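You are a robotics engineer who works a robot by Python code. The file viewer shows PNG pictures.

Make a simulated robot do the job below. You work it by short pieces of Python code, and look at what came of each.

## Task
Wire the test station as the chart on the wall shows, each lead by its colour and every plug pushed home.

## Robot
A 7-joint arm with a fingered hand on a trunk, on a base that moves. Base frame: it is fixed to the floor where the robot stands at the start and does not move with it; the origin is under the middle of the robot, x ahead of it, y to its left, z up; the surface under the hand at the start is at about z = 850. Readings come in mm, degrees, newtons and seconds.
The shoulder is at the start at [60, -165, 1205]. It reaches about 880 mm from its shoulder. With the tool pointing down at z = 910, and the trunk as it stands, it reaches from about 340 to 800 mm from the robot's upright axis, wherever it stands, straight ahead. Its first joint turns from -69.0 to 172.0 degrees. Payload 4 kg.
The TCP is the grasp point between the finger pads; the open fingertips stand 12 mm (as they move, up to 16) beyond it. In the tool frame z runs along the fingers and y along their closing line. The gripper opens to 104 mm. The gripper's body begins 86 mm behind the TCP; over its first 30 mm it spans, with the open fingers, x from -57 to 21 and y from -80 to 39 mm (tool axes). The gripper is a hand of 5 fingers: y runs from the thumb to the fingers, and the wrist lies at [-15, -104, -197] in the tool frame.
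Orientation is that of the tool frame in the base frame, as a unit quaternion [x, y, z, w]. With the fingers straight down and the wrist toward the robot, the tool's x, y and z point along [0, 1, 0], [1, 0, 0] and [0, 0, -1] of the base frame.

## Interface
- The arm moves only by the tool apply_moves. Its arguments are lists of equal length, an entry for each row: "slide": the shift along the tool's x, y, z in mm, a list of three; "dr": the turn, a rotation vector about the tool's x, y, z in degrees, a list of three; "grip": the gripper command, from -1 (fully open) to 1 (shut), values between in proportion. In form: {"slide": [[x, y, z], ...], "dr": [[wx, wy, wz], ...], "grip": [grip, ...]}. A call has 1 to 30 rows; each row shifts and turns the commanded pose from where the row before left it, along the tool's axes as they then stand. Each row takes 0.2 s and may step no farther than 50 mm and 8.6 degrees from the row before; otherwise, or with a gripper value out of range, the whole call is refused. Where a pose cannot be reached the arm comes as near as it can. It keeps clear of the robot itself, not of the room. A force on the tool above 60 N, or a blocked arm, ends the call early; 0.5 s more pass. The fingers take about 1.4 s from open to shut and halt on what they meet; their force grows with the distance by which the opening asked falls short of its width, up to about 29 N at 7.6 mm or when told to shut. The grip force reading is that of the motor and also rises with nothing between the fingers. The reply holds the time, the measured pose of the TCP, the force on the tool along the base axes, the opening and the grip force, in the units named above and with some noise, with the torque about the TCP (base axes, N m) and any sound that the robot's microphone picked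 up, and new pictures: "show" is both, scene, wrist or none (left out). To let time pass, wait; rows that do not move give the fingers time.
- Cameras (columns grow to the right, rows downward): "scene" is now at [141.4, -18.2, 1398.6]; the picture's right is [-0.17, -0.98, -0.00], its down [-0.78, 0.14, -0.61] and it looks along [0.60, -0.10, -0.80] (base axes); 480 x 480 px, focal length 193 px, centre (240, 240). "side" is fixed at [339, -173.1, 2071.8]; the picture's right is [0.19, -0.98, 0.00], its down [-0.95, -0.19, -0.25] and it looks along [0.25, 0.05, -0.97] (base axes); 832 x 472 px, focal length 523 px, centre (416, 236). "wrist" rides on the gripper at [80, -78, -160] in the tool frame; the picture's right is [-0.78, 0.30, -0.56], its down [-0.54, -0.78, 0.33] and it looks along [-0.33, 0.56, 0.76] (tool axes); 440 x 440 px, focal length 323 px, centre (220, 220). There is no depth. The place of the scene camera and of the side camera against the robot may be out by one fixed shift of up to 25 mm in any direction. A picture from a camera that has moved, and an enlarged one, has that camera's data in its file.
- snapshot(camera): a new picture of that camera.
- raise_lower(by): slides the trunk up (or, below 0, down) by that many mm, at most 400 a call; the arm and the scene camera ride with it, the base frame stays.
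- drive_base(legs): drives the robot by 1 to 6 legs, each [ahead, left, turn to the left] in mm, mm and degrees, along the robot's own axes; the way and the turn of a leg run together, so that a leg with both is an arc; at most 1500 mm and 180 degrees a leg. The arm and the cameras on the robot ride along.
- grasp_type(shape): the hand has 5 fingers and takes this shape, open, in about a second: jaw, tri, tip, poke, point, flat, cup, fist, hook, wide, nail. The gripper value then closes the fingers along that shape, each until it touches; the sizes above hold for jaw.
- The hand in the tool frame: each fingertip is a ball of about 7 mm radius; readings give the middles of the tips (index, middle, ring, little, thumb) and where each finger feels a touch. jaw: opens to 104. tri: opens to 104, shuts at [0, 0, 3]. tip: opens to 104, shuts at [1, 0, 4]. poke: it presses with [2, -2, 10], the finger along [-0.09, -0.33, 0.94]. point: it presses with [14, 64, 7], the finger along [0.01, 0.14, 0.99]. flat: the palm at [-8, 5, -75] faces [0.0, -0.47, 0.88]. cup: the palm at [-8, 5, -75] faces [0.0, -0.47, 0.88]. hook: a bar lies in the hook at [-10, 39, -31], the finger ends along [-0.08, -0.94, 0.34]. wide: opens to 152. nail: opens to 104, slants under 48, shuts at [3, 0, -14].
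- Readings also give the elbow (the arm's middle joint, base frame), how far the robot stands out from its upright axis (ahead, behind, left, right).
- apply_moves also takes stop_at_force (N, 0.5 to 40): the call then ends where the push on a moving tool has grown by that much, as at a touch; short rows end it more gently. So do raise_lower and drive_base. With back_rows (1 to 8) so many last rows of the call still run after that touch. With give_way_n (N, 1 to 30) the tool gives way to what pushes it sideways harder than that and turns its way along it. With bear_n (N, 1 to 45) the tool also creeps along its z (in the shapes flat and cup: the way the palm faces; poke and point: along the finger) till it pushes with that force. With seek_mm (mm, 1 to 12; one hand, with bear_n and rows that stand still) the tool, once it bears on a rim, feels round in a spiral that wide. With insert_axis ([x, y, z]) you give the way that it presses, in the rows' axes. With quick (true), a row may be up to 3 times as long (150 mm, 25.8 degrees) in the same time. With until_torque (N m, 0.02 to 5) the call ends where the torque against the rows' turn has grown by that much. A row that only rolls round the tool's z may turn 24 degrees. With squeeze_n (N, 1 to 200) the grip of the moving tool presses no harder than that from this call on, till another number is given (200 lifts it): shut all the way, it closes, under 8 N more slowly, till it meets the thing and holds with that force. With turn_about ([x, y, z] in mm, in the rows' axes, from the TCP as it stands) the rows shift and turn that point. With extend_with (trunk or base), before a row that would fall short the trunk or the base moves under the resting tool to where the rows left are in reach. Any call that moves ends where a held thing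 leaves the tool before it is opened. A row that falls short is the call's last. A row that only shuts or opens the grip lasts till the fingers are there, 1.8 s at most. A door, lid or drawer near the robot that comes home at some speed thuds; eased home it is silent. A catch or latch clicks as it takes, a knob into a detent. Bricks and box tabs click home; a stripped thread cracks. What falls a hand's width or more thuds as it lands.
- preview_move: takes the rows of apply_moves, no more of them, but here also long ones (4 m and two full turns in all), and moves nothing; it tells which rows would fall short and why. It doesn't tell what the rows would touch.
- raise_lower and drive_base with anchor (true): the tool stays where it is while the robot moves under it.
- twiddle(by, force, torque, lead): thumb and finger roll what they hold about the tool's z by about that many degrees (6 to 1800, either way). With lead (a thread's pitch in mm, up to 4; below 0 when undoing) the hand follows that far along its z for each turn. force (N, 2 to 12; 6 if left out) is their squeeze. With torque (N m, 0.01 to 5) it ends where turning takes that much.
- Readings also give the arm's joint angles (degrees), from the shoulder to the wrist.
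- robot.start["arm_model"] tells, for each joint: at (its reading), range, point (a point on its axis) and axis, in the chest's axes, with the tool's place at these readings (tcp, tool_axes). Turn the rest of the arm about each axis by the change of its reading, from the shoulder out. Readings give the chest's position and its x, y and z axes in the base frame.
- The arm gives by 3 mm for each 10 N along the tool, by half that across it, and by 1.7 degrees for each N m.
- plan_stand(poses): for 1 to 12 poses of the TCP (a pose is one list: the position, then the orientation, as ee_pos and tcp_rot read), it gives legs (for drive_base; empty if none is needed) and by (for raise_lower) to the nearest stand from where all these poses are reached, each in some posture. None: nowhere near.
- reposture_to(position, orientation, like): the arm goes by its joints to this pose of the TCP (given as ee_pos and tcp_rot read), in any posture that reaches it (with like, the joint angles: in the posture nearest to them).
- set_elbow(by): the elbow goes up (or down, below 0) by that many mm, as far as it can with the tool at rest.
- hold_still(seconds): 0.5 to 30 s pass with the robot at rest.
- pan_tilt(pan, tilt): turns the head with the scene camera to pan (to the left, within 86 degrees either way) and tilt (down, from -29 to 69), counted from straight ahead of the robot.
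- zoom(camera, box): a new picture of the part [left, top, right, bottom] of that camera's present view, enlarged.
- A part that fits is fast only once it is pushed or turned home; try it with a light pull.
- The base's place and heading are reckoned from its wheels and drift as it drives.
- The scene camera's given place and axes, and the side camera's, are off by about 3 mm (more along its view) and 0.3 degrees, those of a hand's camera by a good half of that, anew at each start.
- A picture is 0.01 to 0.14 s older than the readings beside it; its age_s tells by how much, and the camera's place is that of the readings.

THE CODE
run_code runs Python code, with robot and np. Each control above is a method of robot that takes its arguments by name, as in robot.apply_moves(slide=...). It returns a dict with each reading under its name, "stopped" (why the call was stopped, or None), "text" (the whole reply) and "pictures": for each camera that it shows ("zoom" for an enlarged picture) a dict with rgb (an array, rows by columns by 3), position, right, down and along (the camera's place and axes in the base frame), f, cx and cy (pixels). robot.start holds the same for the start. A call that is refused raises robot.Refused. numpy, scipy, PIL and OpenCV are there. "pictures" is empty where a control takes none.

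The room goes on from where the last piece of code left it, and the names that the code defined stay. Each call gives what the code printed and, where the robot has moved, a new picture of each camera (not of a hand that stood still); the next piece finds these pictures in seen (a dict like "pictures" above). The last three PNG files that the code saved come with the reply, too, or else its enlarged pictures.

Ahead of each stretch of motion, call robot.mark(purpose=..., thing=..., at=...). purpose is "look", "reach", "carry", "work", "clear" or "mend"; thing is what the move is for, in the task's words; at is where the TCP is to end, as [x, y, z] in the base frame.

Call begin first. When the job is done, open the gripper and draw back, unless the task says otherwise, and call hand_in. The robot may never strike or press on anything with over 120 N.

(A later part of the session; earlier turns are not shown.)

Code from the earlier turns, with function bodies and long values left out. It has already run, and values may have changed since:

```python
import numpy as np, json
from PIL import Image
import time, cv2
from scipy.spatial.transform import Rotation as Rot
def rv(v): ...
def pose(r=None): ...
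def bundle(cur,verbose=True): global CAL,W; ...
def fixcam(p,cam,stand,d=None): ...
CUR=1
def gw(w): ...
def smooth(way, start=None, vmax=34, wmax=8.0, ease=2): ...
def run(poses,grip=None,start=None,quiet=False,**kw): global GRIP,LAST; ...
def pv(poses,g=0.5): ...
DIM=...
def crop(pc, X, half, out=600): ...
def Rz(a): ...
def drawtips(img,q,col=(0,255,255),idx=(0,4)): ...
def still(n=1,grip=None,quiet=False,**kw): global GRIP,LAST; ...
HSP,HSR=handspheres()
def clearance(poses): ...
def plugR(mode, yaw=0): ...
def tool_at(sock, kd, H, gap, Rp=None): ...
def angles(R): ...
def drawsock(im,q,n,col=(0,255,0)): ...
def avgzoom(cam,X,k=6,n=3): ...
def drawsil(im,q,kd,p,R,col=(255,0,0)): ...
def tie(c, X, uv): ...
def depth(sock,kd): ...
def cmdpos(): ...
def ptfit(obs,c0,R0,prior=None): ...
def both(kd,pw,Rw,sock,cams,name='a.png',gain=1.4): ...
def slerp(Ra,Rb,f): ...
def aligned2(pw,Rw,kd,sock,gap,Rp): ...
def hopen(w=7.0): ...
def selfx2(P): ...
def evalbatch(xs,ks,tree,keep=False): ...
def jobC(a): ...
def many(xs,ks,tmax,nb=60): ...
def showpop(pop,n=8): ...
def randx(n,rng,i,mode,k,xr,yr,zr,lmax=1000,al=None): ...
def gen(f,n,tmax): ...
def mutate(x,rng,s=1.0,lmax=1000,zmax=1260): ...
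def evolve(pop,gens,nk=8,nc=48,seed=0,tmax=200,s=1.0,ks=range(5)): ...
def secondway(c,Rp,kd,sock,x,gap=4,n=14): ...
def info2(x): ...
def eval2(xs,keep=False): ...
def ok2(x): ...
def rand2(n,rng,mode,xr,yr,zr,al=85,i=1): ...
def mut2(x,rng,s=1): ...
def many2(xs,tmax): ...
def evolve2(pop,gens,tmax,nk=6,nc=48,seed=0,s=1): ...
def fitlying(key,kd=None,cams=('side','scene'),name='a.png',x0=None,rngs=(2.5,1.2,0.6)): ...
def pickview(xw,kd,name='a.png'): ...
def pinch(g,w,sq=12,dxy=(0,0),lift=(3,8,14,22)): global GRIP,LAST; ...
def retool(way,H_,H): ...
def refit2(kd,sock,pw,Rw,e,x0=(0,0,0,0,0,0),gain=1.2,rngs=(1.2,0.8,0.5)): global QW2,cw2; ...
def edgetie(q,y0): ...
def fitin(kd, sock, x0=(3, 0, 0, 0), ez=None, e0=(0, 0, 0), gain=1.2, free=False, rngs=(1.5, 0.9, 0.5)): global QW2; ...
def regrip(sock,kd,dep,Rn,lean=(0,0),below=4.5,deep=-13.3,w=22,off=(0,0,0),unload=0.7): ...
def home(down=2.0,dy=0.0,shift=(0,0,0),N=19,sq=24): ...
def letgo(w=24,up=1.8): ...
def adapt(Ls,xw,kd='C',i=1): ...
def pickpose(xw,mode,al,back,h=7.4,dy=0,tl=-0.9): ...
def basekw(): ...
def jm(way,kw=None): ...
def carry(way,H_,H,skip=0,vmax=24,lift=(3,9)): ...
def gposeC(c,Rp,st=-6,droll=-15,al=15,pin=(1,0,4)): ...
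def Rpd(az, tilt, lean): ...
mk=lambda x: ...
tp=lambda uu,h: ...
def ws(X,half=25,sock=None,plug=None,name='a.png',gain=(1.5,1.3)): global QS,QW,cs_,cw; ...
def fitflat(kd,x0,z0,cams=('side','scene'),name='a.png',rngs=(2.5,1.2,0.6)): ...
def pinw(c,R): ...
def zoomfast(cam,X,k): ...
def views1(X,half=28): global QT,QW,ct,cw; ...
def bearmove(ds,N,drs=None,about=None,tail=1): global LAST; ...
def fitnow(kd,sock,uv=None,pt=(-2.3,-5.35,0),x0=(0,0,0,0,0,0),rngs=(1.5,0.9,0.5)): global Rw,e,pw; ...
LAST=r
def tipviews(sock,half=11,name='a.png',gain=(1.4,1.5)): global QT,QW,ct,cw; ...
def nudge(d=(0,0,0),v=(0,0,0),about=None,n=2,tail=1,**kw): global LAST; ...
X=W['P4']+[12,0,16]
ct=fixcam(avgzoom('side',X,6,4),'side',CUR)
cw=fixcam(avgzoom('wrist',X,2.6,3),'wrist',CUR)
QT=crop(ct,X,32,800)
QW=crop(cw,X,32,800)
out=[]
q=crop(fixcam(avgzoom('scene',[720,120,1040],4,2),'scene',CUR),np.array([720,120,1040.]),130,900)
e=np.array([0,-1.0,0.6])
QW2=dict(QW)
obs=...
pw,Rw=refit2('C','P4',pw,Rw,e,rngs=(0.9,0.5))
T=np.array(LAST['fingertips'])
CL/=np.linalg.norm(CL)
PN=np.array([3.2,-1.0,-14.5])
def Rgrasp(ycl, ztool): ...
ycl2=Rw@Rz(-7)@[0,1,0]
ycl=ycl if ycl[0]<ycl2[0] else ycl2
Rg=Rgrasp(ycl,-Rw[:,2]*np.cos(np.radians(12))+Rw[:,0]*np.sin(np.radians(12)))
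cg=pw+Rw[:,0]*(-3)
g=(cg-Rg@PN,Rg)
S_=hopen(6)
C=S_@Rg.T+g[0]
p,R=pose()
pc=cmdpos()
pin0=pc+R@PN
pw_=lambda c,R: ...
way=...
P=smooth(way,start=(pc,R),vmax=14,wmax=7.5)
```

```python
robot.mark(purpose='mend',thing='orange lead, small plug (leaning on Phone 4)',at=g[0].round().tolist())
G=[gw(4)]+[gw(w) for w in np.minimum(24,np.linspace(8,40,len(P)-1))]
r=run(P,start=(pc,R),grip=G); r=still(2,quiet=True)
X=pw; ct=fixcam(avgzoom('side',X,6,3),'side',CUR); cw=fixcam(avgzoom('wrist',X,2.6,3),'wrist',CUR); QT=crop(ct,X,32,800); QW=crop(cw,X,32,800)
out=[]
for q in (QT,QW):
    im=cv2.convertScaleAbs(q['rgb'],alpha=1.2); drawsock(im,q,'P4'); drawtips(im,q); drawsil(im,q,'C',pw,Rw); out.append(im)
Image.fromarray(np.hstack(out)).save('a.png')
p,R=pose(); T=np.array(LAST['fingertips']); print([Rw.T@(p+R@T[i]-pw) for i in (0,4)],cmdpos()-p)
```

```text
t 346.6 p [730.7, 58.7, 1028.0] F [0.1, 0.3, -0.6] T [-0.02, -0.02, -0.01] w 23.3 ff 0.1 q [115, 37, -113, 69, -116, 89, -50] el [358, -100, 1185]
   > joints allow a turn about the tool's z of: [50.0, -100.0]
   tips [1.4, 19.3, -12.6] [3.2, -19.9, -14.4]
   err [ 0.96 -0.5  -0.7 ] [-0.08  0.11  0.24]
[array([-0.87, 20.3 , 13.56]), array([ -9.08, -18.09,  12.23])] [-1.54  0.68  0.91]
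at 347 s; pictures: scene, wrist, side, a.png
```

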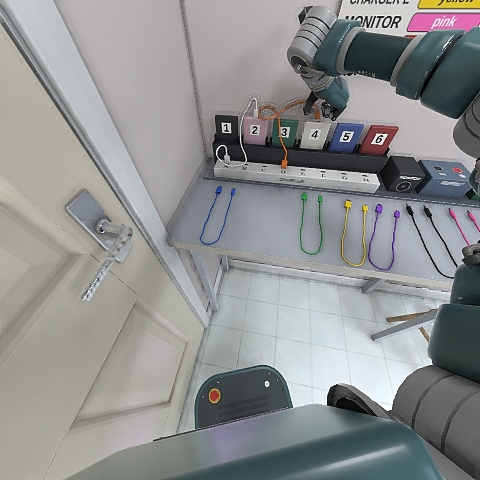

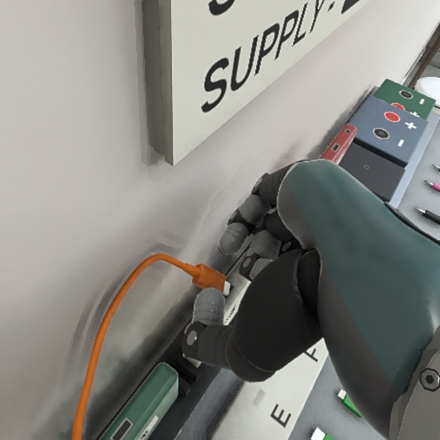

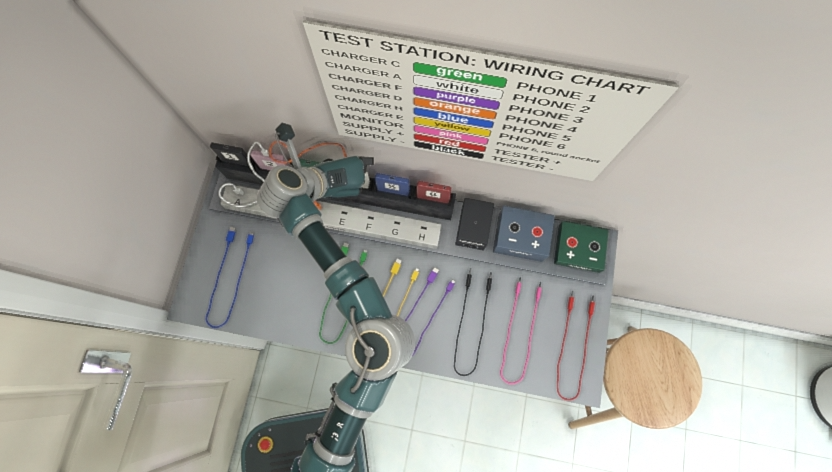

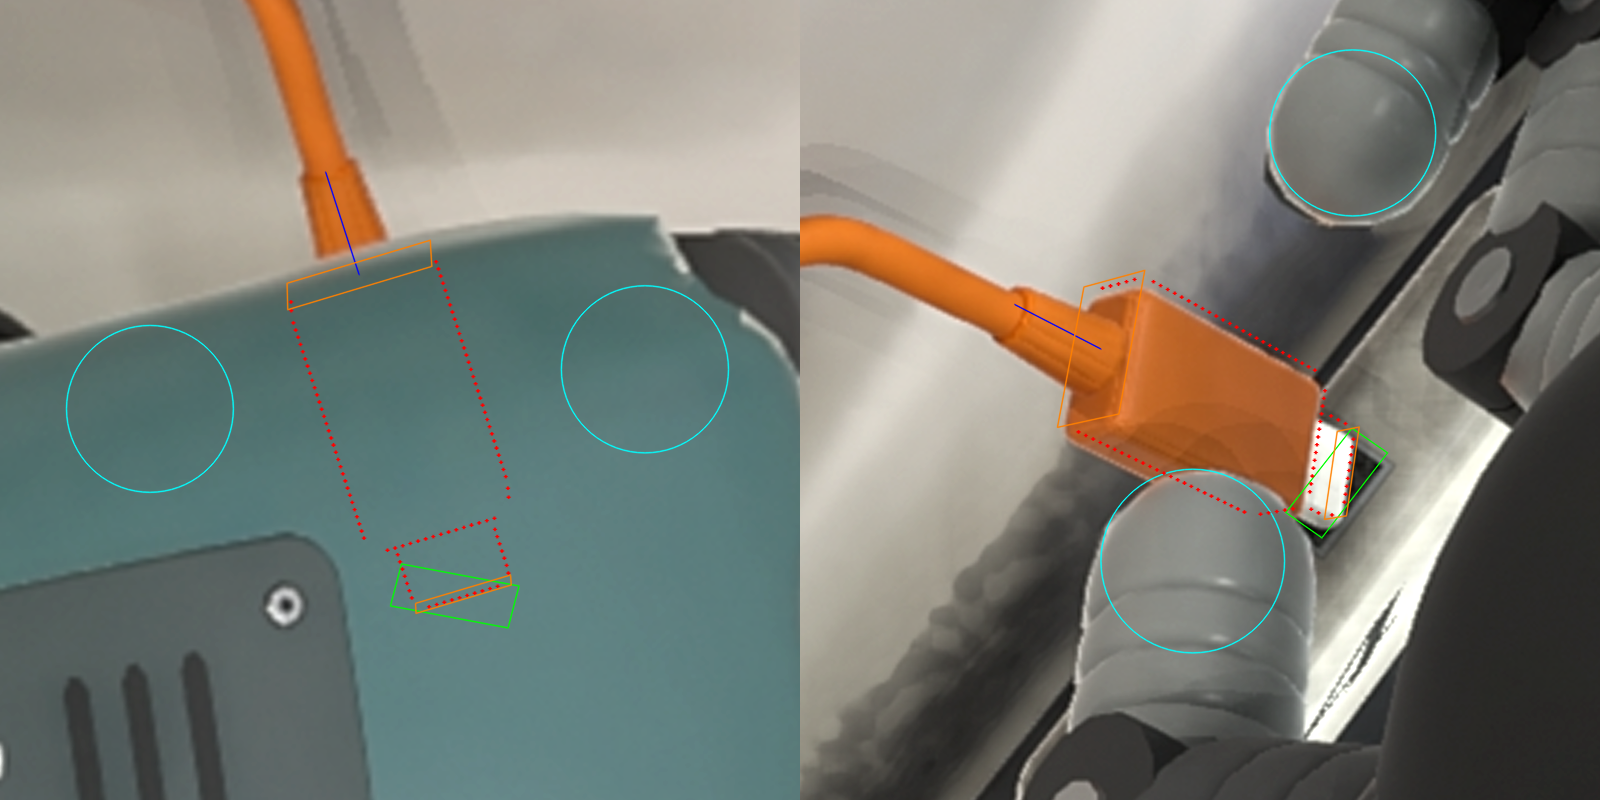

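```python
def ballsrel():
    p,R=pose(); T=np.array(LAST['fingertips']); return np.array([Rw.T@(p+R@T[i]-pw) for i in (0,4)])
b=ballsrel().mean(0); d=Rw@(np.array([-2.3,0.3,0.3])-b); p,R=pose(); pc=cmdpos()
r=run([(pc+d*f,R) for f in (0.3,0.65,0.9,1,1,1)],start=(pc,R),stop_at_force=2.5); print(ballsrel(),cmdpos()-pose()[0])
cw=fixcam(avgzoom('wrist',X,2.6,3),'wrist',CUR); QW=crop(cw,X,30,800); cs_=fixcam(avgzoom('scene',X,6,3),'scene',CUR); QS=crop(cs_,X,30,800)
out=[]
for q in (QS,QW):
    im=cv2.convertScaleAbs(q['rgb'],alpha=1.3); drawsock(im,q,'P4'); drawtips(im,q); drawsil(im,q,'C',pw,Rw); out.append(im)
Image.fromarray(np.hstack(out)).save('a.png')
```

```text
t 348.4 p [735.9, 61.7, 1017.4] F [0.2, 0.6, -0.2] T [-0.02, -0.04, 0.03] w 23.3 ff 0.1 q [113, 37, -113, 68, -117, 87, -49] el [365, -94, 1178]
   > mean force: [0.11, 0.14, -0.16]
   > joints allow a turn about the tool's z of: [50.0, -100.0]
   tips [1.4, 19.3, -12.6] [3.2, -19.9, -14.4]
   err [ 1.07 -0.42 -0.25] [0. 0. 0.]
[[  1.57  19.1    1.68]
 [ -6.65 -19.29   0.35]] [-0.84  0.48  0.51]
at 348 s; pictures: scene, wrist, side, a.png
```

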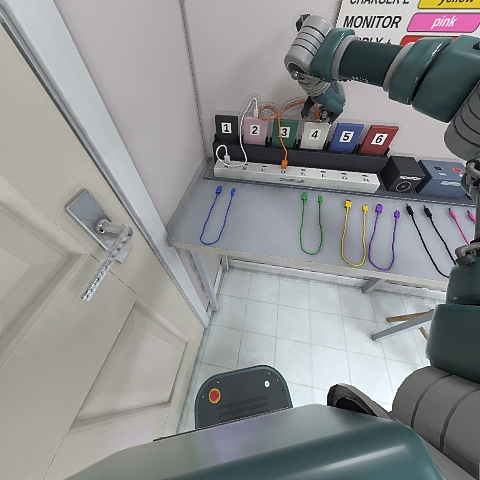

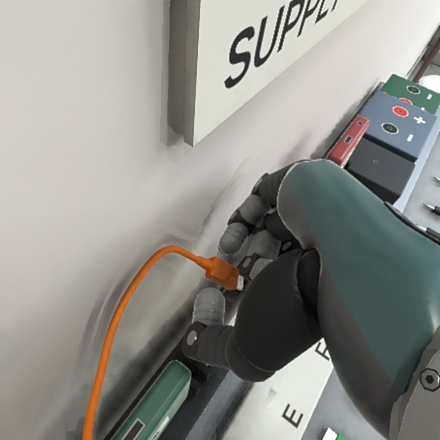

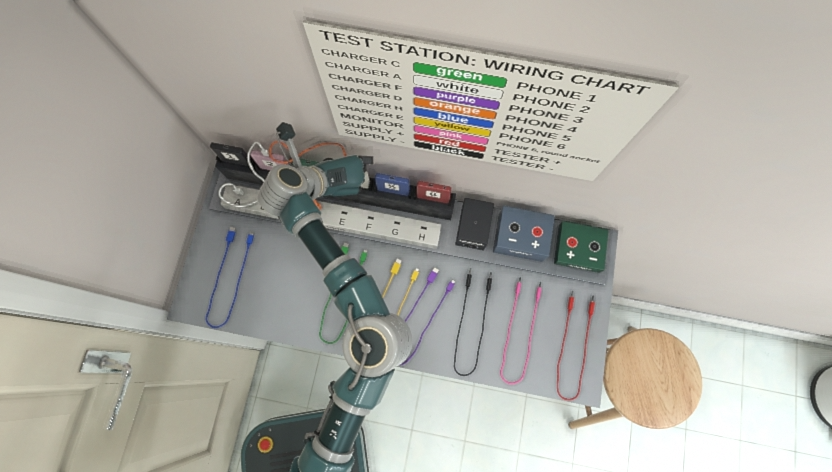

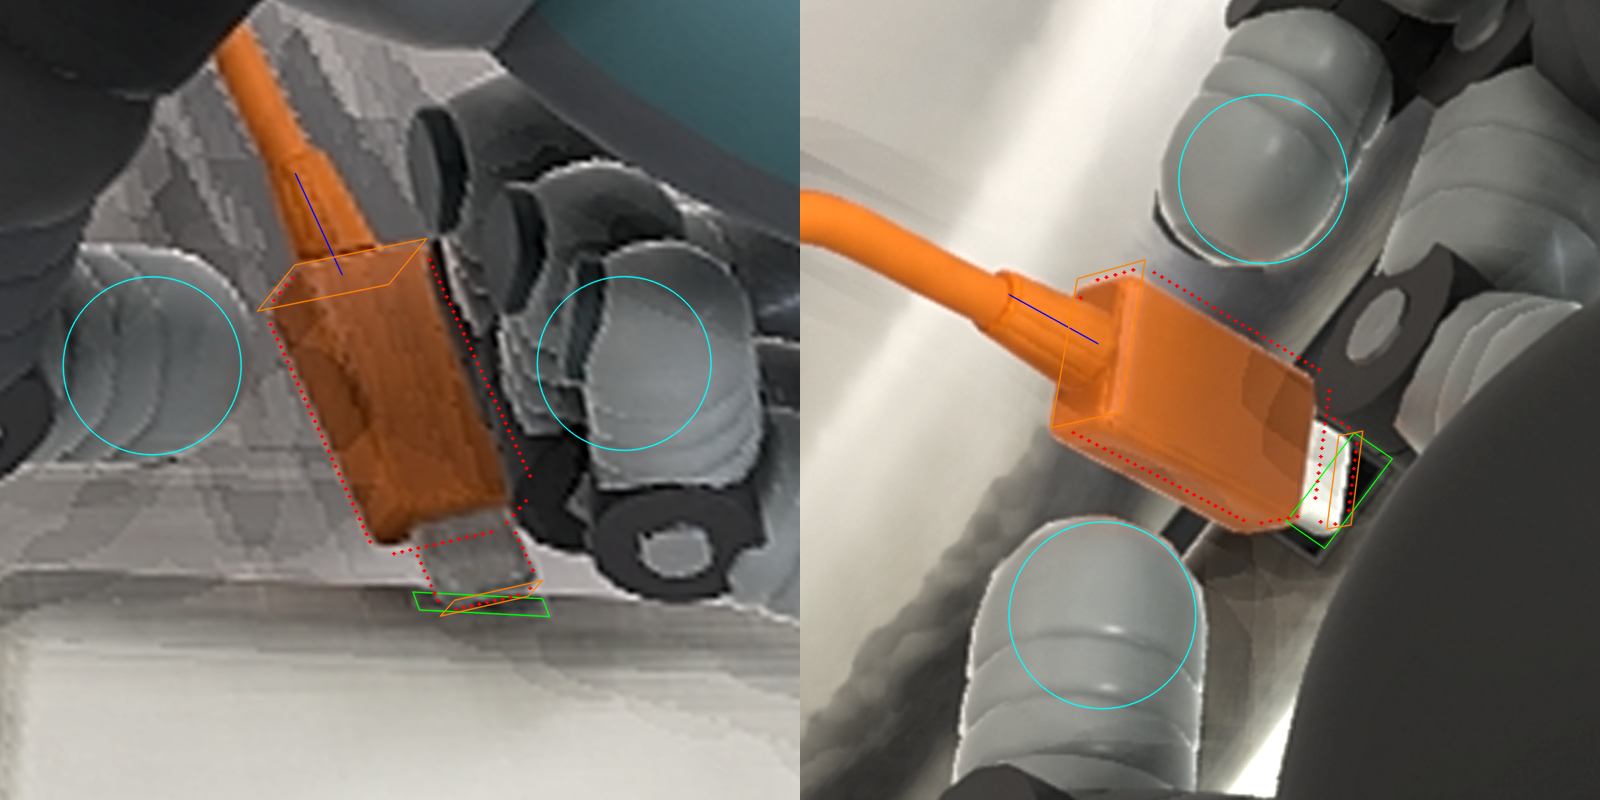

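```python
d=Rw@np.array([0,0,-2.8]); p,R=pose(); pc=cmdpos()
r=run([(pc+d*f,R) for f in (0.6,1,1,1)],start=(pc,R),stop_at_force=2.5); print(ballsrel())
b=ballsrel().mean(0)
if abs(b[2]+1.7)<1.0:
    r=still(1,grip=1,squeeze_n=7); print(ballsrel(),r.get('touch'))
cw=fixcam(avgzoom('wrist',X,2.6,1),'wrist',CUR); QW=crop(cw,X,30,800); cs_=fixcam(avgzoom('scene',X,6,1),'scene',CUR); QS=crop(cs_,X,30,800)
out=[]
for q in (QS,QW):
    im=cv2.convertScaleAbs(q['rgb'],alpha=1.3); drawsock(im,q,'P4'); drawtips(im,q); drawsil(im,q,'C',pw,Rw); out.append(im)
Image.fromarray(np.hstack(out)).save('a.png')
```

```text
t 349.6 p [738.1, 62.2, 1014.6] F [-1.2, 0.5, 0.0] T [-0.01, 0.01, -0.01] w 23.3 ff 0.0 q [113, 36, -113, 68, -117, 87, -49] el [367, -95, 1179]
   > mean force: [-0.2, -0.11, -0.31]
   > joints allow a turn about the tool's z of: [50.0, -100.0]
   tips [1.4, 19.3, -12.6] [3.2, -19.9, -14.4]
   err [ 1.33 -0.71 -1.21] [0. 0. 0.]
[[  1.79  19.48  -1.89]
 [ -6.42 -18.91  -3.22]]
t 351.1 p [738.1, 62.5, 1014.6] F [-0.1, 0.3, 0.5] T [-0.01, 0.02, 0.01] w 8.0 ff 7.0 q [113, 36, -113, 68, -117, 87, -49] el [367, -95, 1179]
   > mean force: [0.2, -0.35, 0.08]
   > touch: [[3.2, 4.5, -14.2], -, -, -, [3.9, -8.1, -14.5]]
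   > joints allow a turn about the tool's z of: [50.0, -100.0]
   tips [3.8, 10.2, -14.0] [3.0, -13.0, -16.0]
[[ -2.35  10.6   -1.73]
 [ -5.61 -12.47  -1.22]] [[3.2, 4.5, -14.2], None, None, None, [3.9, -8.1, -14.5]]
at 351 s; pictures: scene, wrist, side, a.png
```

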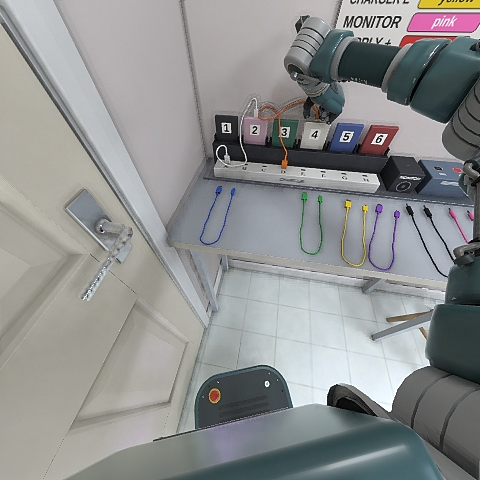

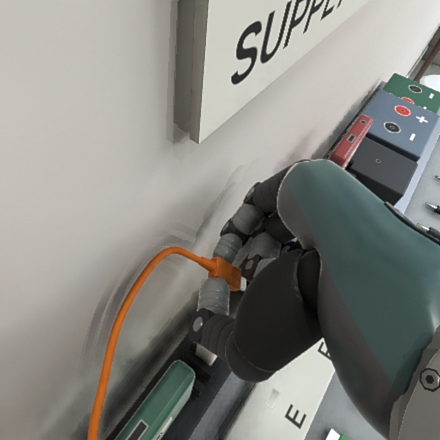

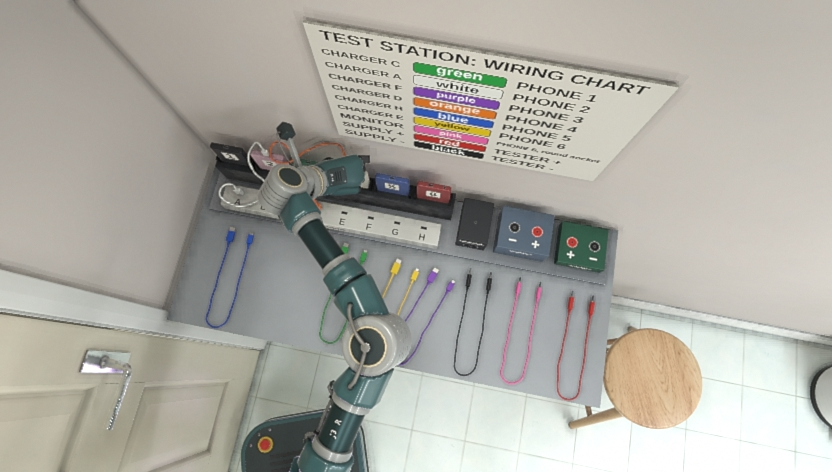

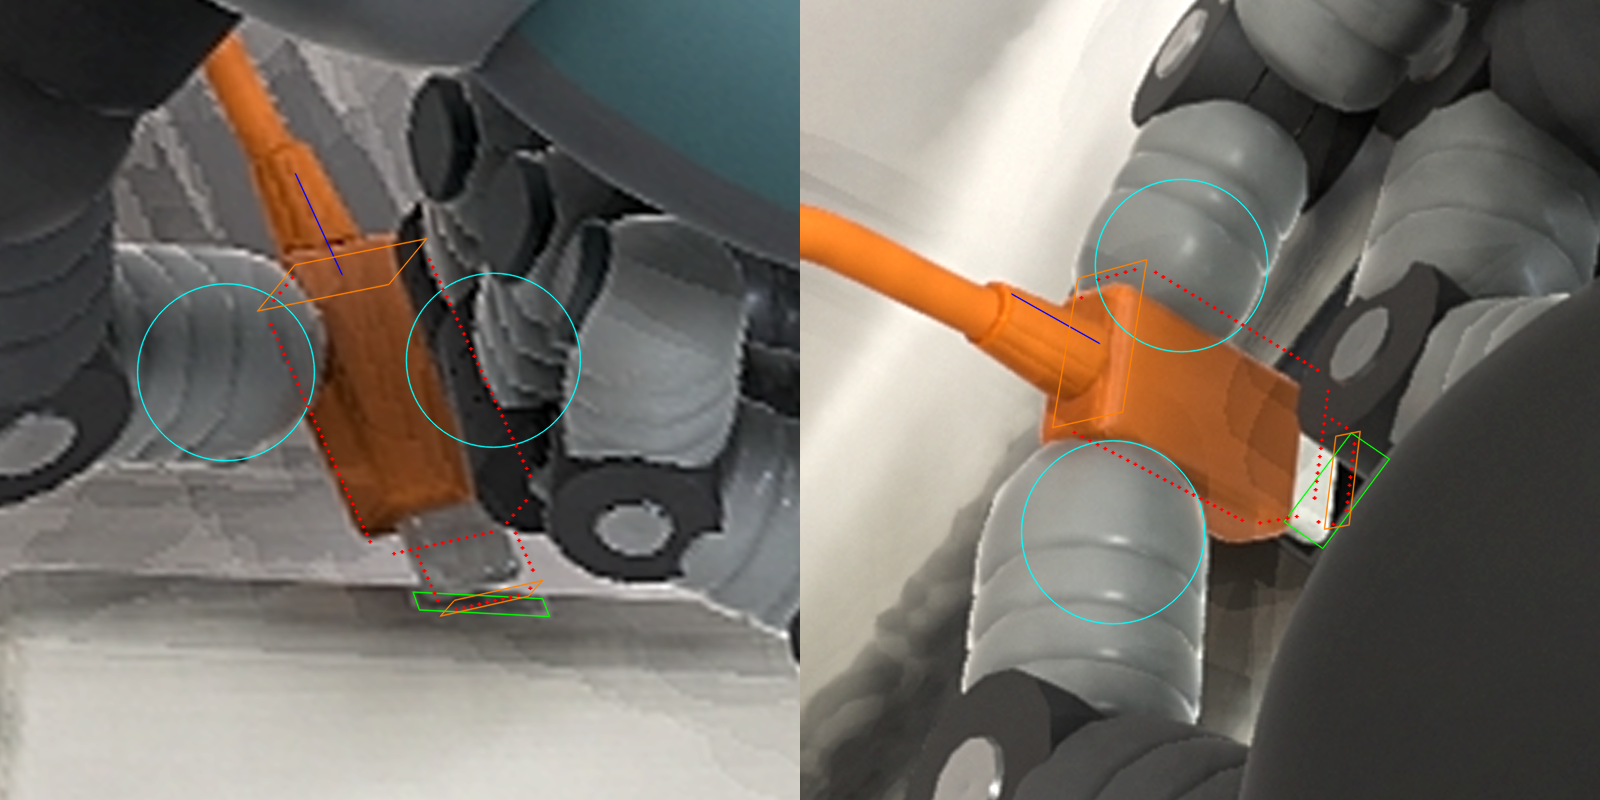

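```python
p,R=pose(); pc=cmdpos(); Rw=Rw@Rz(-2); pw=pw+Rw@[-0.3,-1.0,0]; H=(R.T@(pw-p),R.T@Rw); print(H)
end=tool_at(W['P4'],'C',H,3.5); print(angles(end[1]),clearance([end]))
tipH=H[0]+H[1]@[17.2,0,0]; tw=lambda t,R_:(np.array(t,float)-R_@tipH,R_); t0=pc+R@tipH
way=[tw(t0+[0,0,2.5],R),tw(W['P4']+[0,0,5],slerp(R,end[1],0.5)),end]
P=smooth(way,start=(pc,R),vmax=10,wmax=7.5); print(len(P),clearance(P),pv(P))
robot.mark(purpose='carry',thing='orange lead, small plug to Phone 4',at=end[0].round().tolist())
r=run(P+[end],start=(pc,R),squeeze_n=15)
views1(W['P4']+[0,0,16]); p,R=pose(); pw,Rw=p+R@H[0],R@H[1]; both('C',pw,Rw,'P4',[QT,QW],gain=1.1)
```

```text
(array([ -0.43,  -0.78, -15.65]), array([[-0.97,  0.13, -0.21],
       [ 0.12,  0.99,  0.07],
       [ 0.21,  0.04, -0.98]]))
(np.float64(12.323259940410619), np.float64(97.10636170140027), np.float64(-2.4774995874851418)) {'wall': (23.1, 0, [3, -14, -14]), 'phones': (4.1, 0, [-12, 32, -28])}
10 {'wall': (3.1, 0, [3, 31, -16]), 'phones': (4.1, 8, [-12, 32, -28])} every row is in reach
t 353.5 p [733.6, 52.4, 1033.1] F [0.9, 0.4, 0.2] T [0.0, 0.01, 0.0] w 5.1 ff 15.5 q [108, 37, -118, 83, -147, 97, 15] el [374, -94, 1149]
   > touch: [[3.4, 5.0, -13.1], -, -, -, [3.8, -8.1, -15.1]]
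   > joints allow a turn about the tool's z of: [280.0, -50.0]
   tips [4.4, 9.3, -12.9] [4.6, -12.8, -14.9]
   err [-0.86 -0.13 -0.64] [ 0.19 -0.21 -0.14]
at 354 s; pictures: scene, wrist, side, a.png
```

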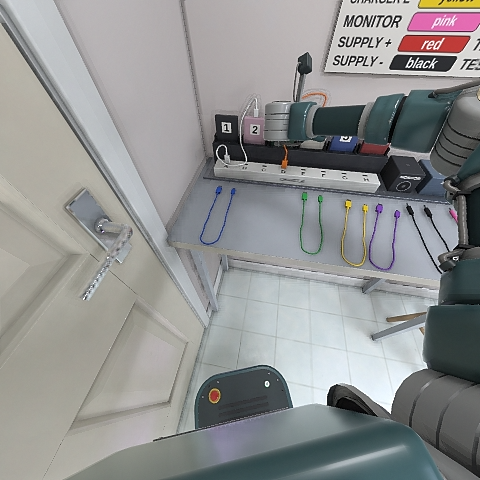

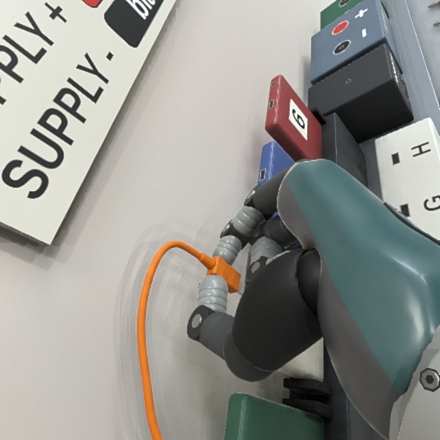

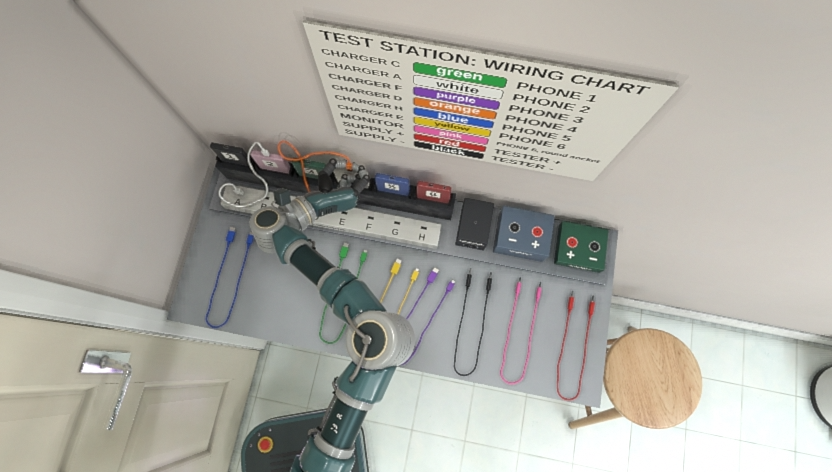

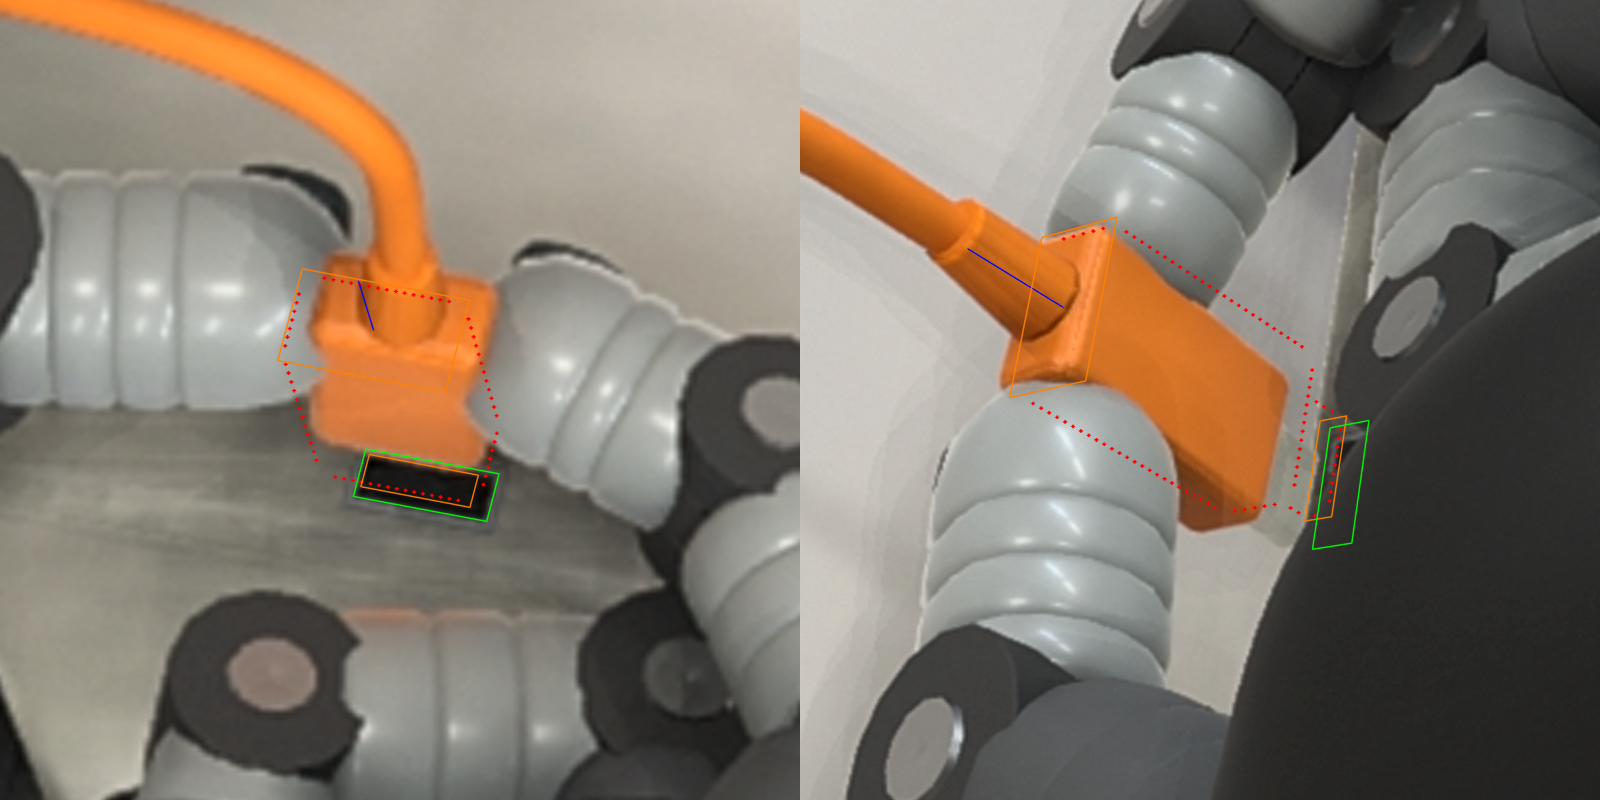

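```python
e=np.array([0,-0.9,0.4]); QW2=dict(QW); QW2['position']=np.array(QW['position'])+e
obs=[(QT,(-10.6,5.6,3.1),(478,360),4),(QT,(-10.6,-5.6,3.1),(316,333),4),(QT,(-10.6,5.6,-3.1),(494,286),4),(QT,(-10.6,-5.6,-3.1),(330,258),4),(QT,(10.6,-5.6,3.1),(313,437),5),(QT,(10.6,5.6,3.1),(478,466),5),
(QW2,(-10.6,5.6,3.1),(305,228),4),(QW2,(-10.6,-5.6,3.1),(272,368),6),(QW2,(-10.6,-5.6,-3.1),(204,380),4),(QW2,(10.6,5.6,3.1),(486,380),4),(QW2,(10.6,-5.6,3.1),(458,516),4),(QW2,(10.6,-5.6,-3.1),(392,529),5),(QW2,(-20,0,0),(150,228),5)]
pw,Rw=ptfit(obs,pw,Rw)
pw,Rw=refit2('C','P4',pw,Rw,e,rngs=(0.9,0.5)); print(ballsrel())
```

```text
fit [ 2.1  -0.59  0.49  6.25 -1.65  2.95] res [-0.6  1.6  0.1  1.4 -0.4 -0.7  0.8 -0.7  1.8  0.3  0.1  0.  -0.8 -0.9 -0.9 -0.5 -1.6  0.7  0.2  0.5  0.5  0.3 -0.1  0.4  1.4  0. ]
x [-0.21  0.24  0.34  0.59  2.14 -0.9 ] fit 0.89 tip-sock [0.91 1.66 3.77] tilt [7.08 0.22 1.78] in tool [  0.81  -0.67 -13.97]
[[ -3.29  10.11  -0.74]
 [ -3.93 -12.07  -1.07]]
at 354 s; pictures: a.png
```

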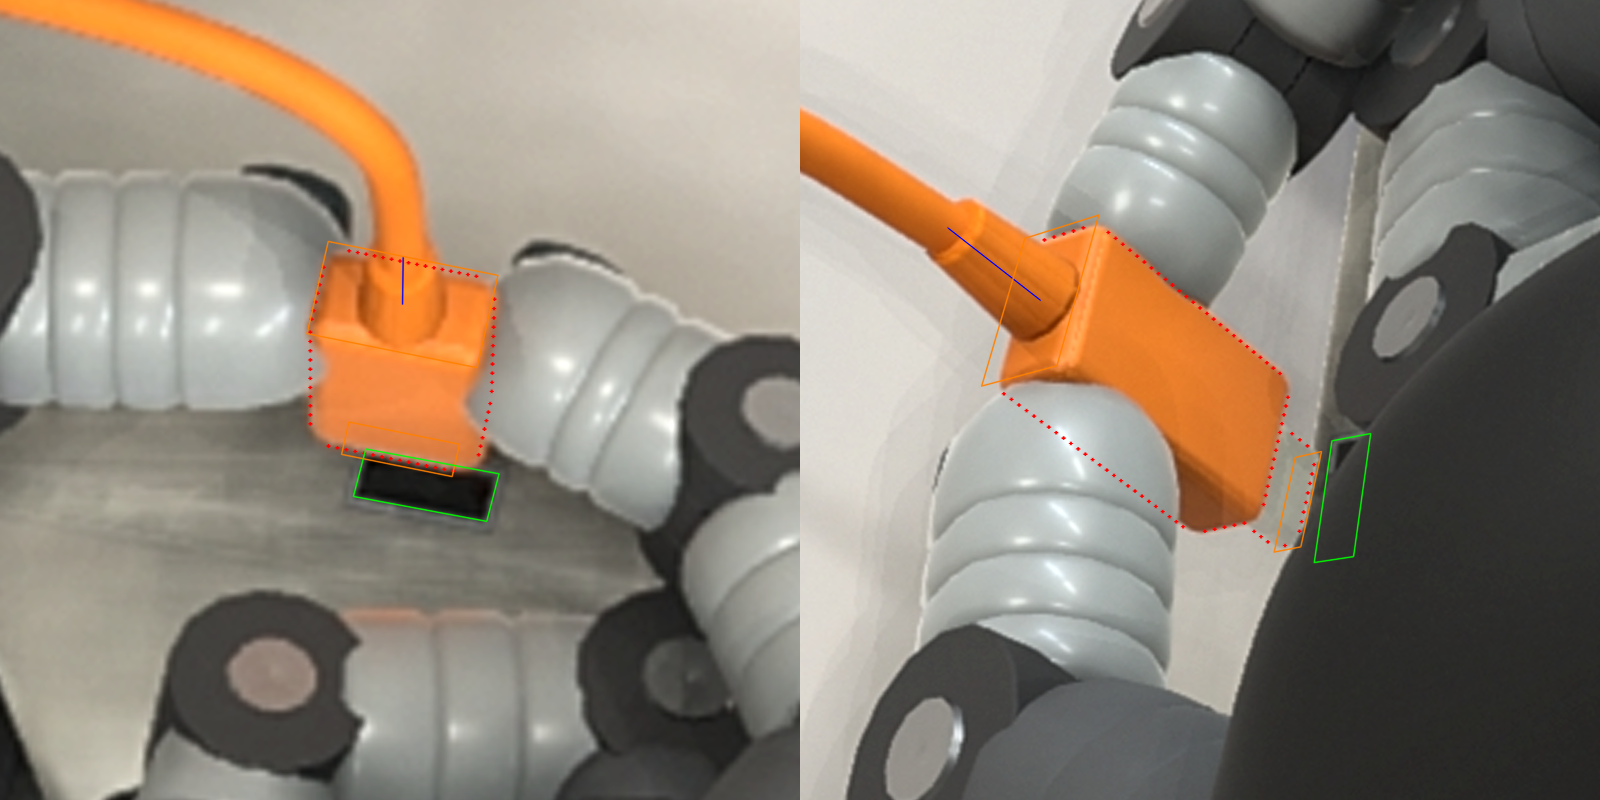

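```python
tg,H=aligned2(pw,Rw,'C',W['P4'],1.2,plugR('')); p,R=pose(); pc=cmdpos(); print(angles(tg[1]),pc-p)
r=run([(0.5*(pc+tg[0]),slerp(R,tg[1],0.55)),tg,tg,tg],start=(pc,R),squeeze_n=20)
tipviews('P4'); p,R=pose(); pw,Rw=p+R@H[0],R@H[1]; pw,Rw=refit2('C','P4',pw,Rw,e,rngs=(1.2,0.8,0.5))
```

```text
(np.float64(11.381504979505152), np.float64(90.11978095981898), np.float64(-5.814651385443331)) [ 0.56 -0.27  0.49]
t 354.7 p [732.9, 52.7, 1032.1] F [0.2, 0.3, 0.2] T [0.03, 0.01, 0.0] w 4.5 ff 20.2 q [107, 35, -121, 82, -150, 100, 13] el [378, -81, 1146]
   > mean force: [-0.23, 0.04, -0.04]
   > touch: [[4.1, 5.6, -12.6], -, -, -, [5.4, -8.1, -15.1]]
   > joints allow a turn about the tool's z of: [200.0, -40.0]
   tips [4.4, 9.3, -12.9] [4.5, -11.8, -14.7]
   err [0.35 0.71 1.18] [-0.05 -0.   -0.03]
x [-0.59 -0.73  0.19  7.58 -1.49  0.53] fit 0.95 tip-sock [0.2  2.25 2.73] tilt [ 7.53 -1.49  0.5 ] in tool [  0.89   0.12 -14.51]
at 355 s; pictures: scene, wrist, side, b.png, a.png
```

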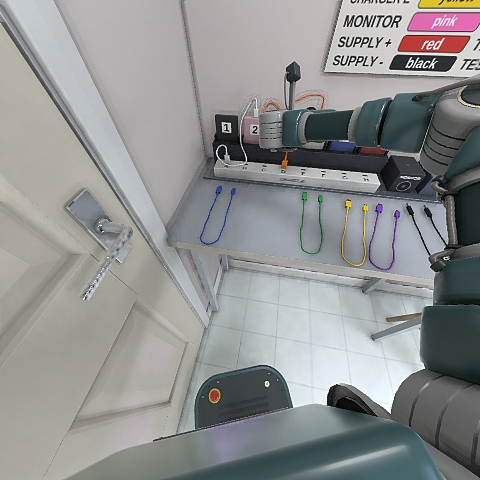

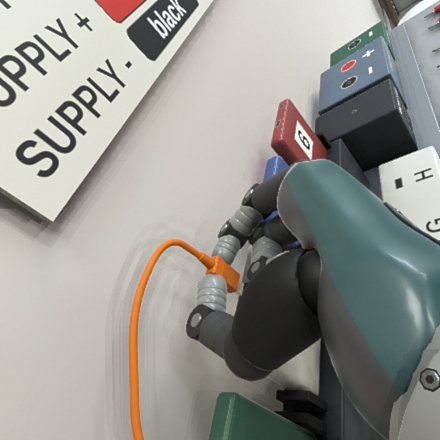

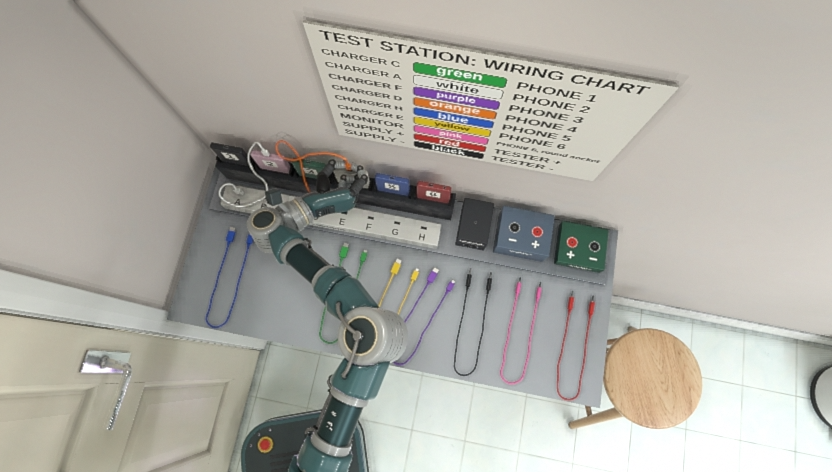

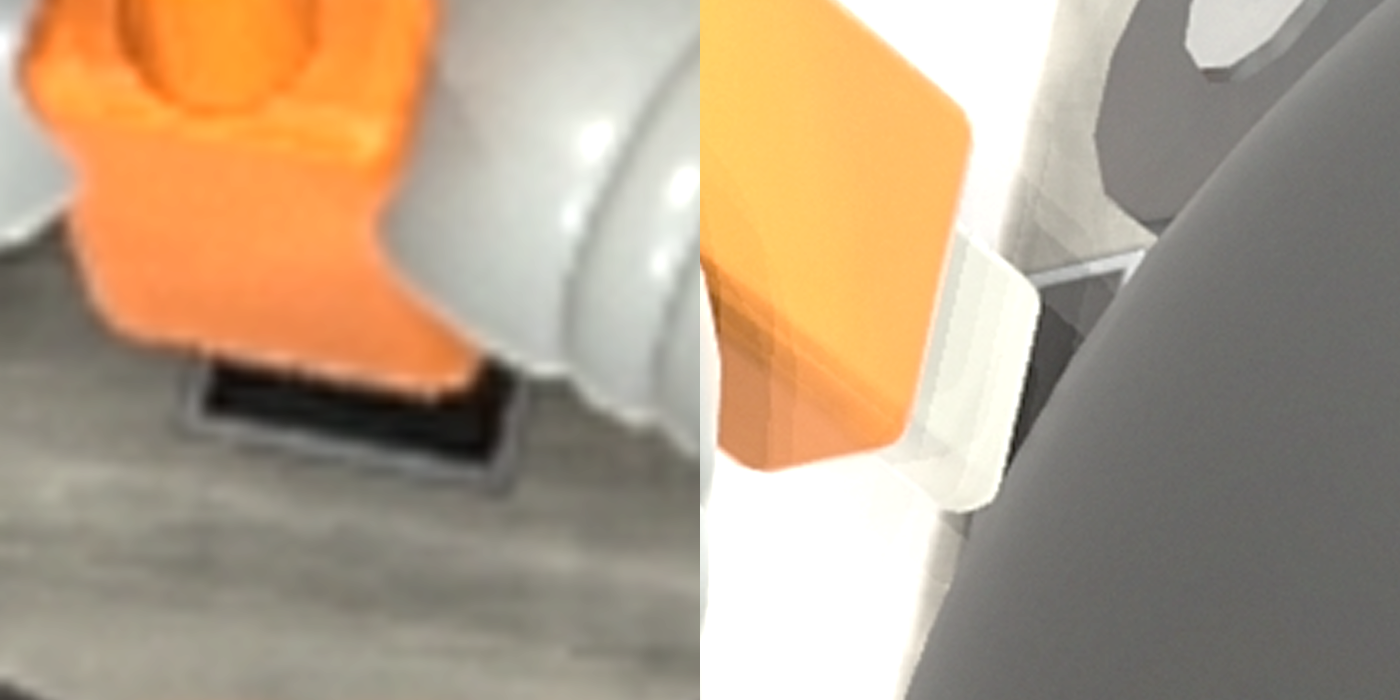

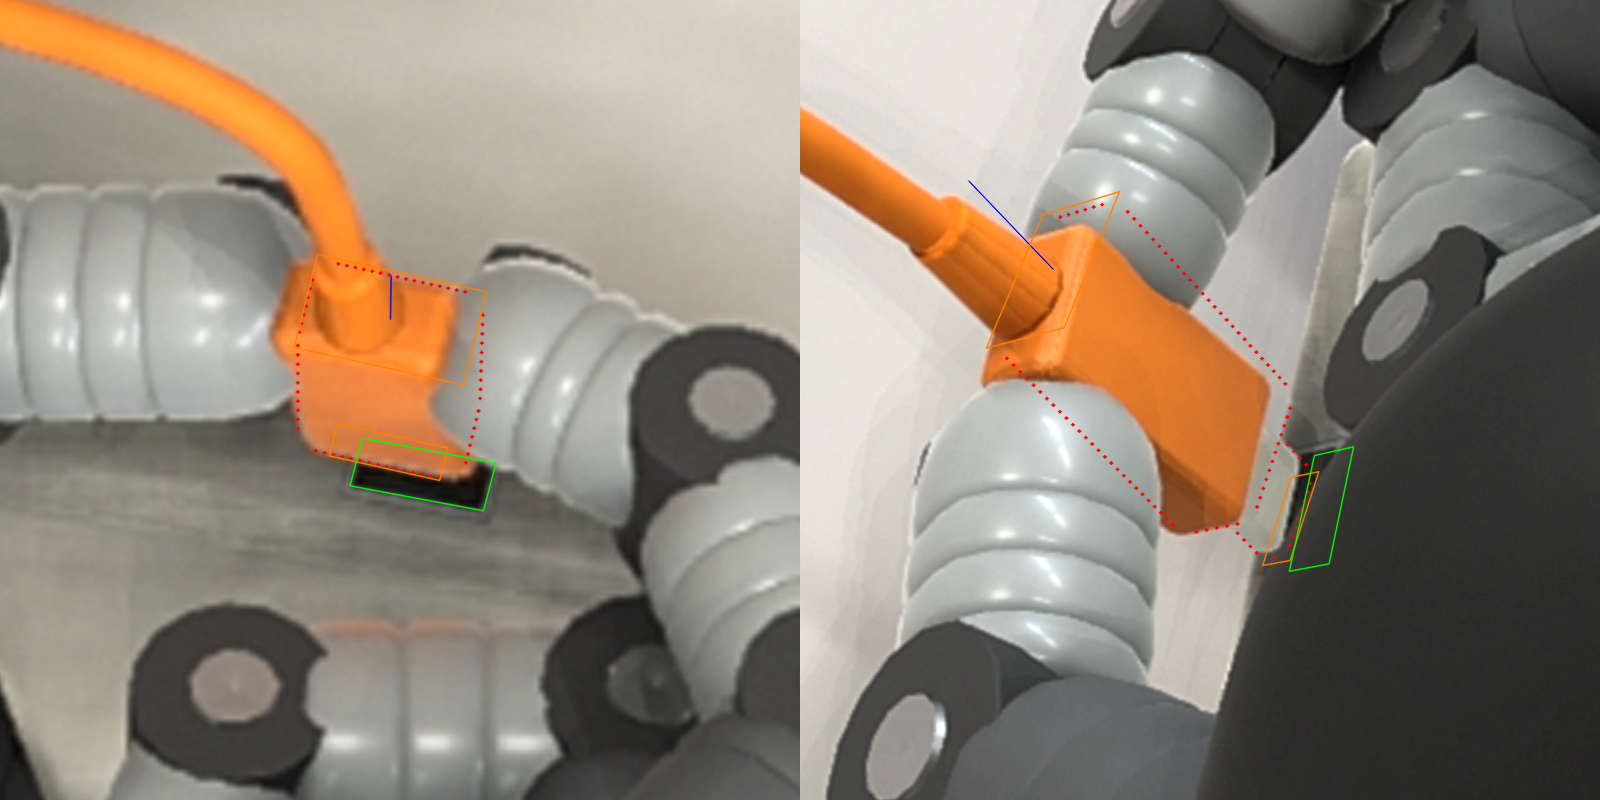

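```python
QW2,e=tie(QW,W['P4']+[-2.3,-5.35,0],np.array([547,438.])); print(e)
p,R=pose(); pw,Rw=p+R@H[0],R@H[1]
obs=[(QT,(-10.6,5.6,3.1),(439,371),4),(QT,(-10.6,-5.6,3.1),(277,340),4),(QT,(-10.6,5.6,-3.1),(454,297),4),(QT,(-10.6,-5.6,-3.1),(291,269),4),(QT,(10.6,-5.6,3.1),(312,444),5),(QT,(10.6,5.6,3.1),(466,473),5),
(QW2,(-10.6,5.6,3.1),(290,228),4),(QW2,(-10.6,-5.6,-3.1),(186,380),4),(QW2,(10.6,5.6,3.1),(469,383),4),(QW2,(10.6,-5.6,3.1),(440,519),4),(QW2,(10.6,-5.6,-3.1),(375,531),5),(QW2,(-20,0,0),(135,225),5),(QW2,(17.2,3.7,.9),(498,462),4),(QW2,(17.2,-3.7,.9),(481,545),4)]
pw,Rw=ptfit(obs,pw,Rw)
def report(kd,sock):
    d=DIM[kd]; p,R=pose(); print('tip-sock',pw+Rw[:,0]*(d['L']/2+d['l'])-W[sock],'tilt',np.degrees(Rot.from_matrix(Rw@plugR('').T).as_rotvec()),'in tool',R.T@(pw-p))
report('C','P4'); both('C',pw,Rw,'P4',[QT,QW2],gain=1.1)
```

```text
[-0.79 -0.81 -0.12]
fit [-0.11 -0.01 -0.29  0.37 -2.55  1.01] res [-1.7 -0.3 -0.4  0.7 -0.6 -2.6  1.  -2.3  0.4  0.2  0.4 -0.3  0.2 -1.5 -0.7 -0.2  1.3  0.6  1.2  0.4  0.2  0.5  2.  -0.6 -0.1 -0.8 -0.4  0.4]
tip-sock [1.   0.82 2.11] tilt [ 0.32 -2.55  0.98] in tool [  0.5   -0.65 -14.02]
at 355 s; pictures: a.png
```

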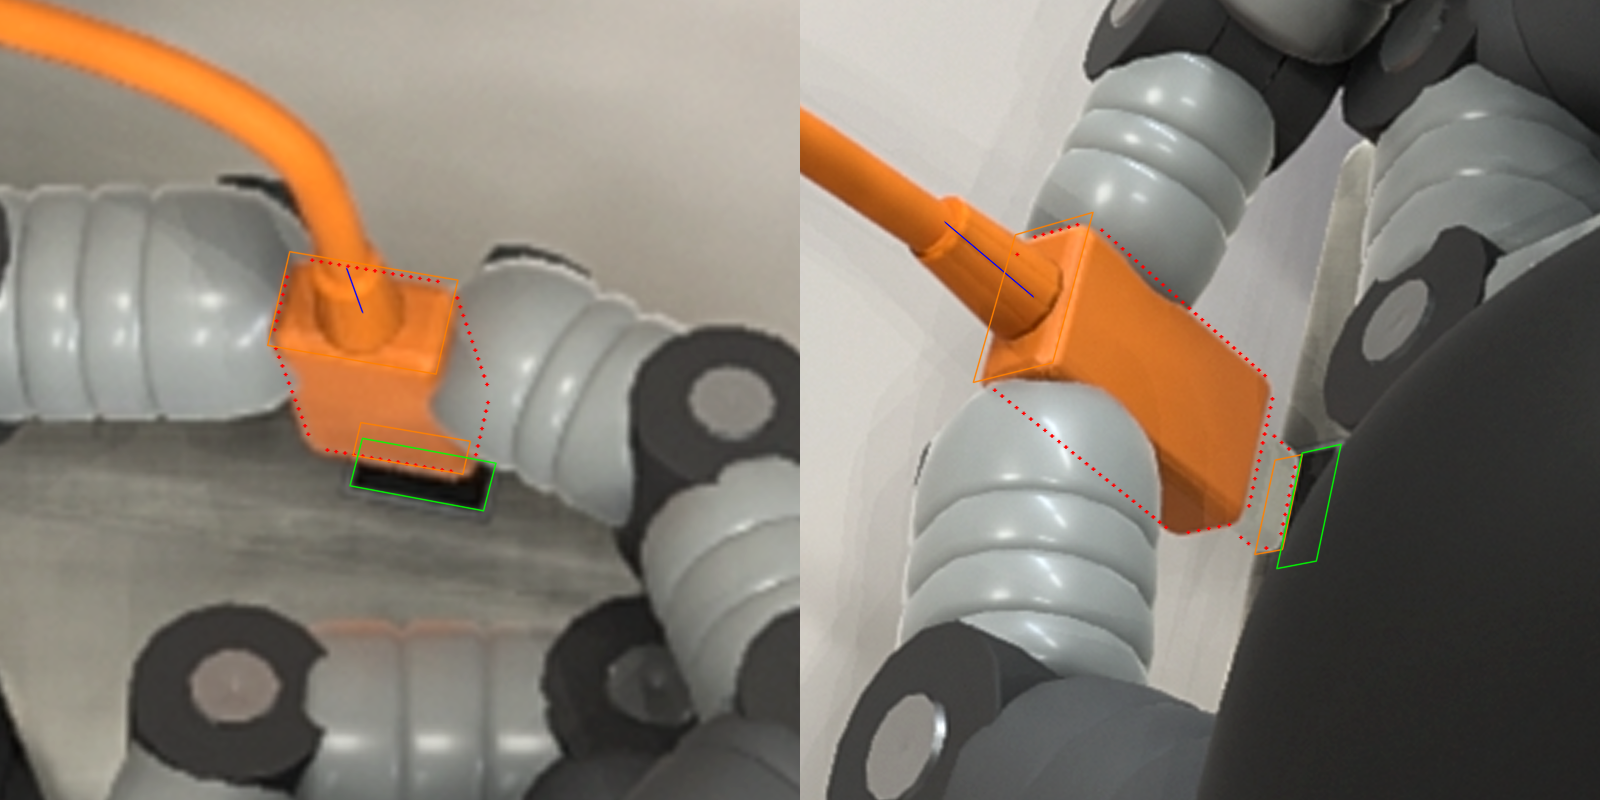

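```python
p,R=pose(); pc=cmdpos(); H=(R.T@(pw-p),R.T@Rw)
robot.mark(purpose='work',thing='orange lead, small plug into Phone 4',at=(p+[-1,-1,-8]).round().tolist())
d=np.array([-0.8,-0.75,0]); r=run([(pc+d+[0,0,-0.7],R),(pc+d+[0,0,-0.9],R)],start=(pc,R),quiet=True); print(depth('P4','C'))
pc=pc+d+[0,0,-0.9]
r=run([(pc+[0,0,-h],R) for h in (0.7,1.4,2.1,2.8,3.5,4.2,5)],start=(pc,R),stop_at_force=2.5); print(depth('P4','C'))
tipviews('P4'); p,R=pose(); pw,Rw=p+R@H[0],R@H[1]; both('C',pw,Rw,'P4',[QT,QW],gain=1.1)
```

```text
[0.4  0.32 0.91]
t 357.1 p [732.8, 50.8, 1028.9] F [-0.3, 0.1, 1.8] T [0.02, 0.02, -0.01] w 4.5 ff 20.0 q [107, 35, -121, 82, -150, 100, 13] el [374, -83, 1148]
   > touch: [[2.5, 5.6, -12.7], -, -, -, [4.1, -8.4, -14.8]]
   > joints allow a turn about the tool's z of: [200.0, -40.0]
   > stopped in row 6: the force on the tool changed by as much as was asked; the commanded pose now lies on the row's line, as far along as the tool got
   tips [4.4, 9.3, -12.9] [3.9, -12.2, -15.3]
   err [ 0.9  -0.31  3.28] [0. 0. 0.]
[ 0.9  -1.08 -1.09]
at 357 s; pictures: scene, wrist, side, b.png, a.png
```

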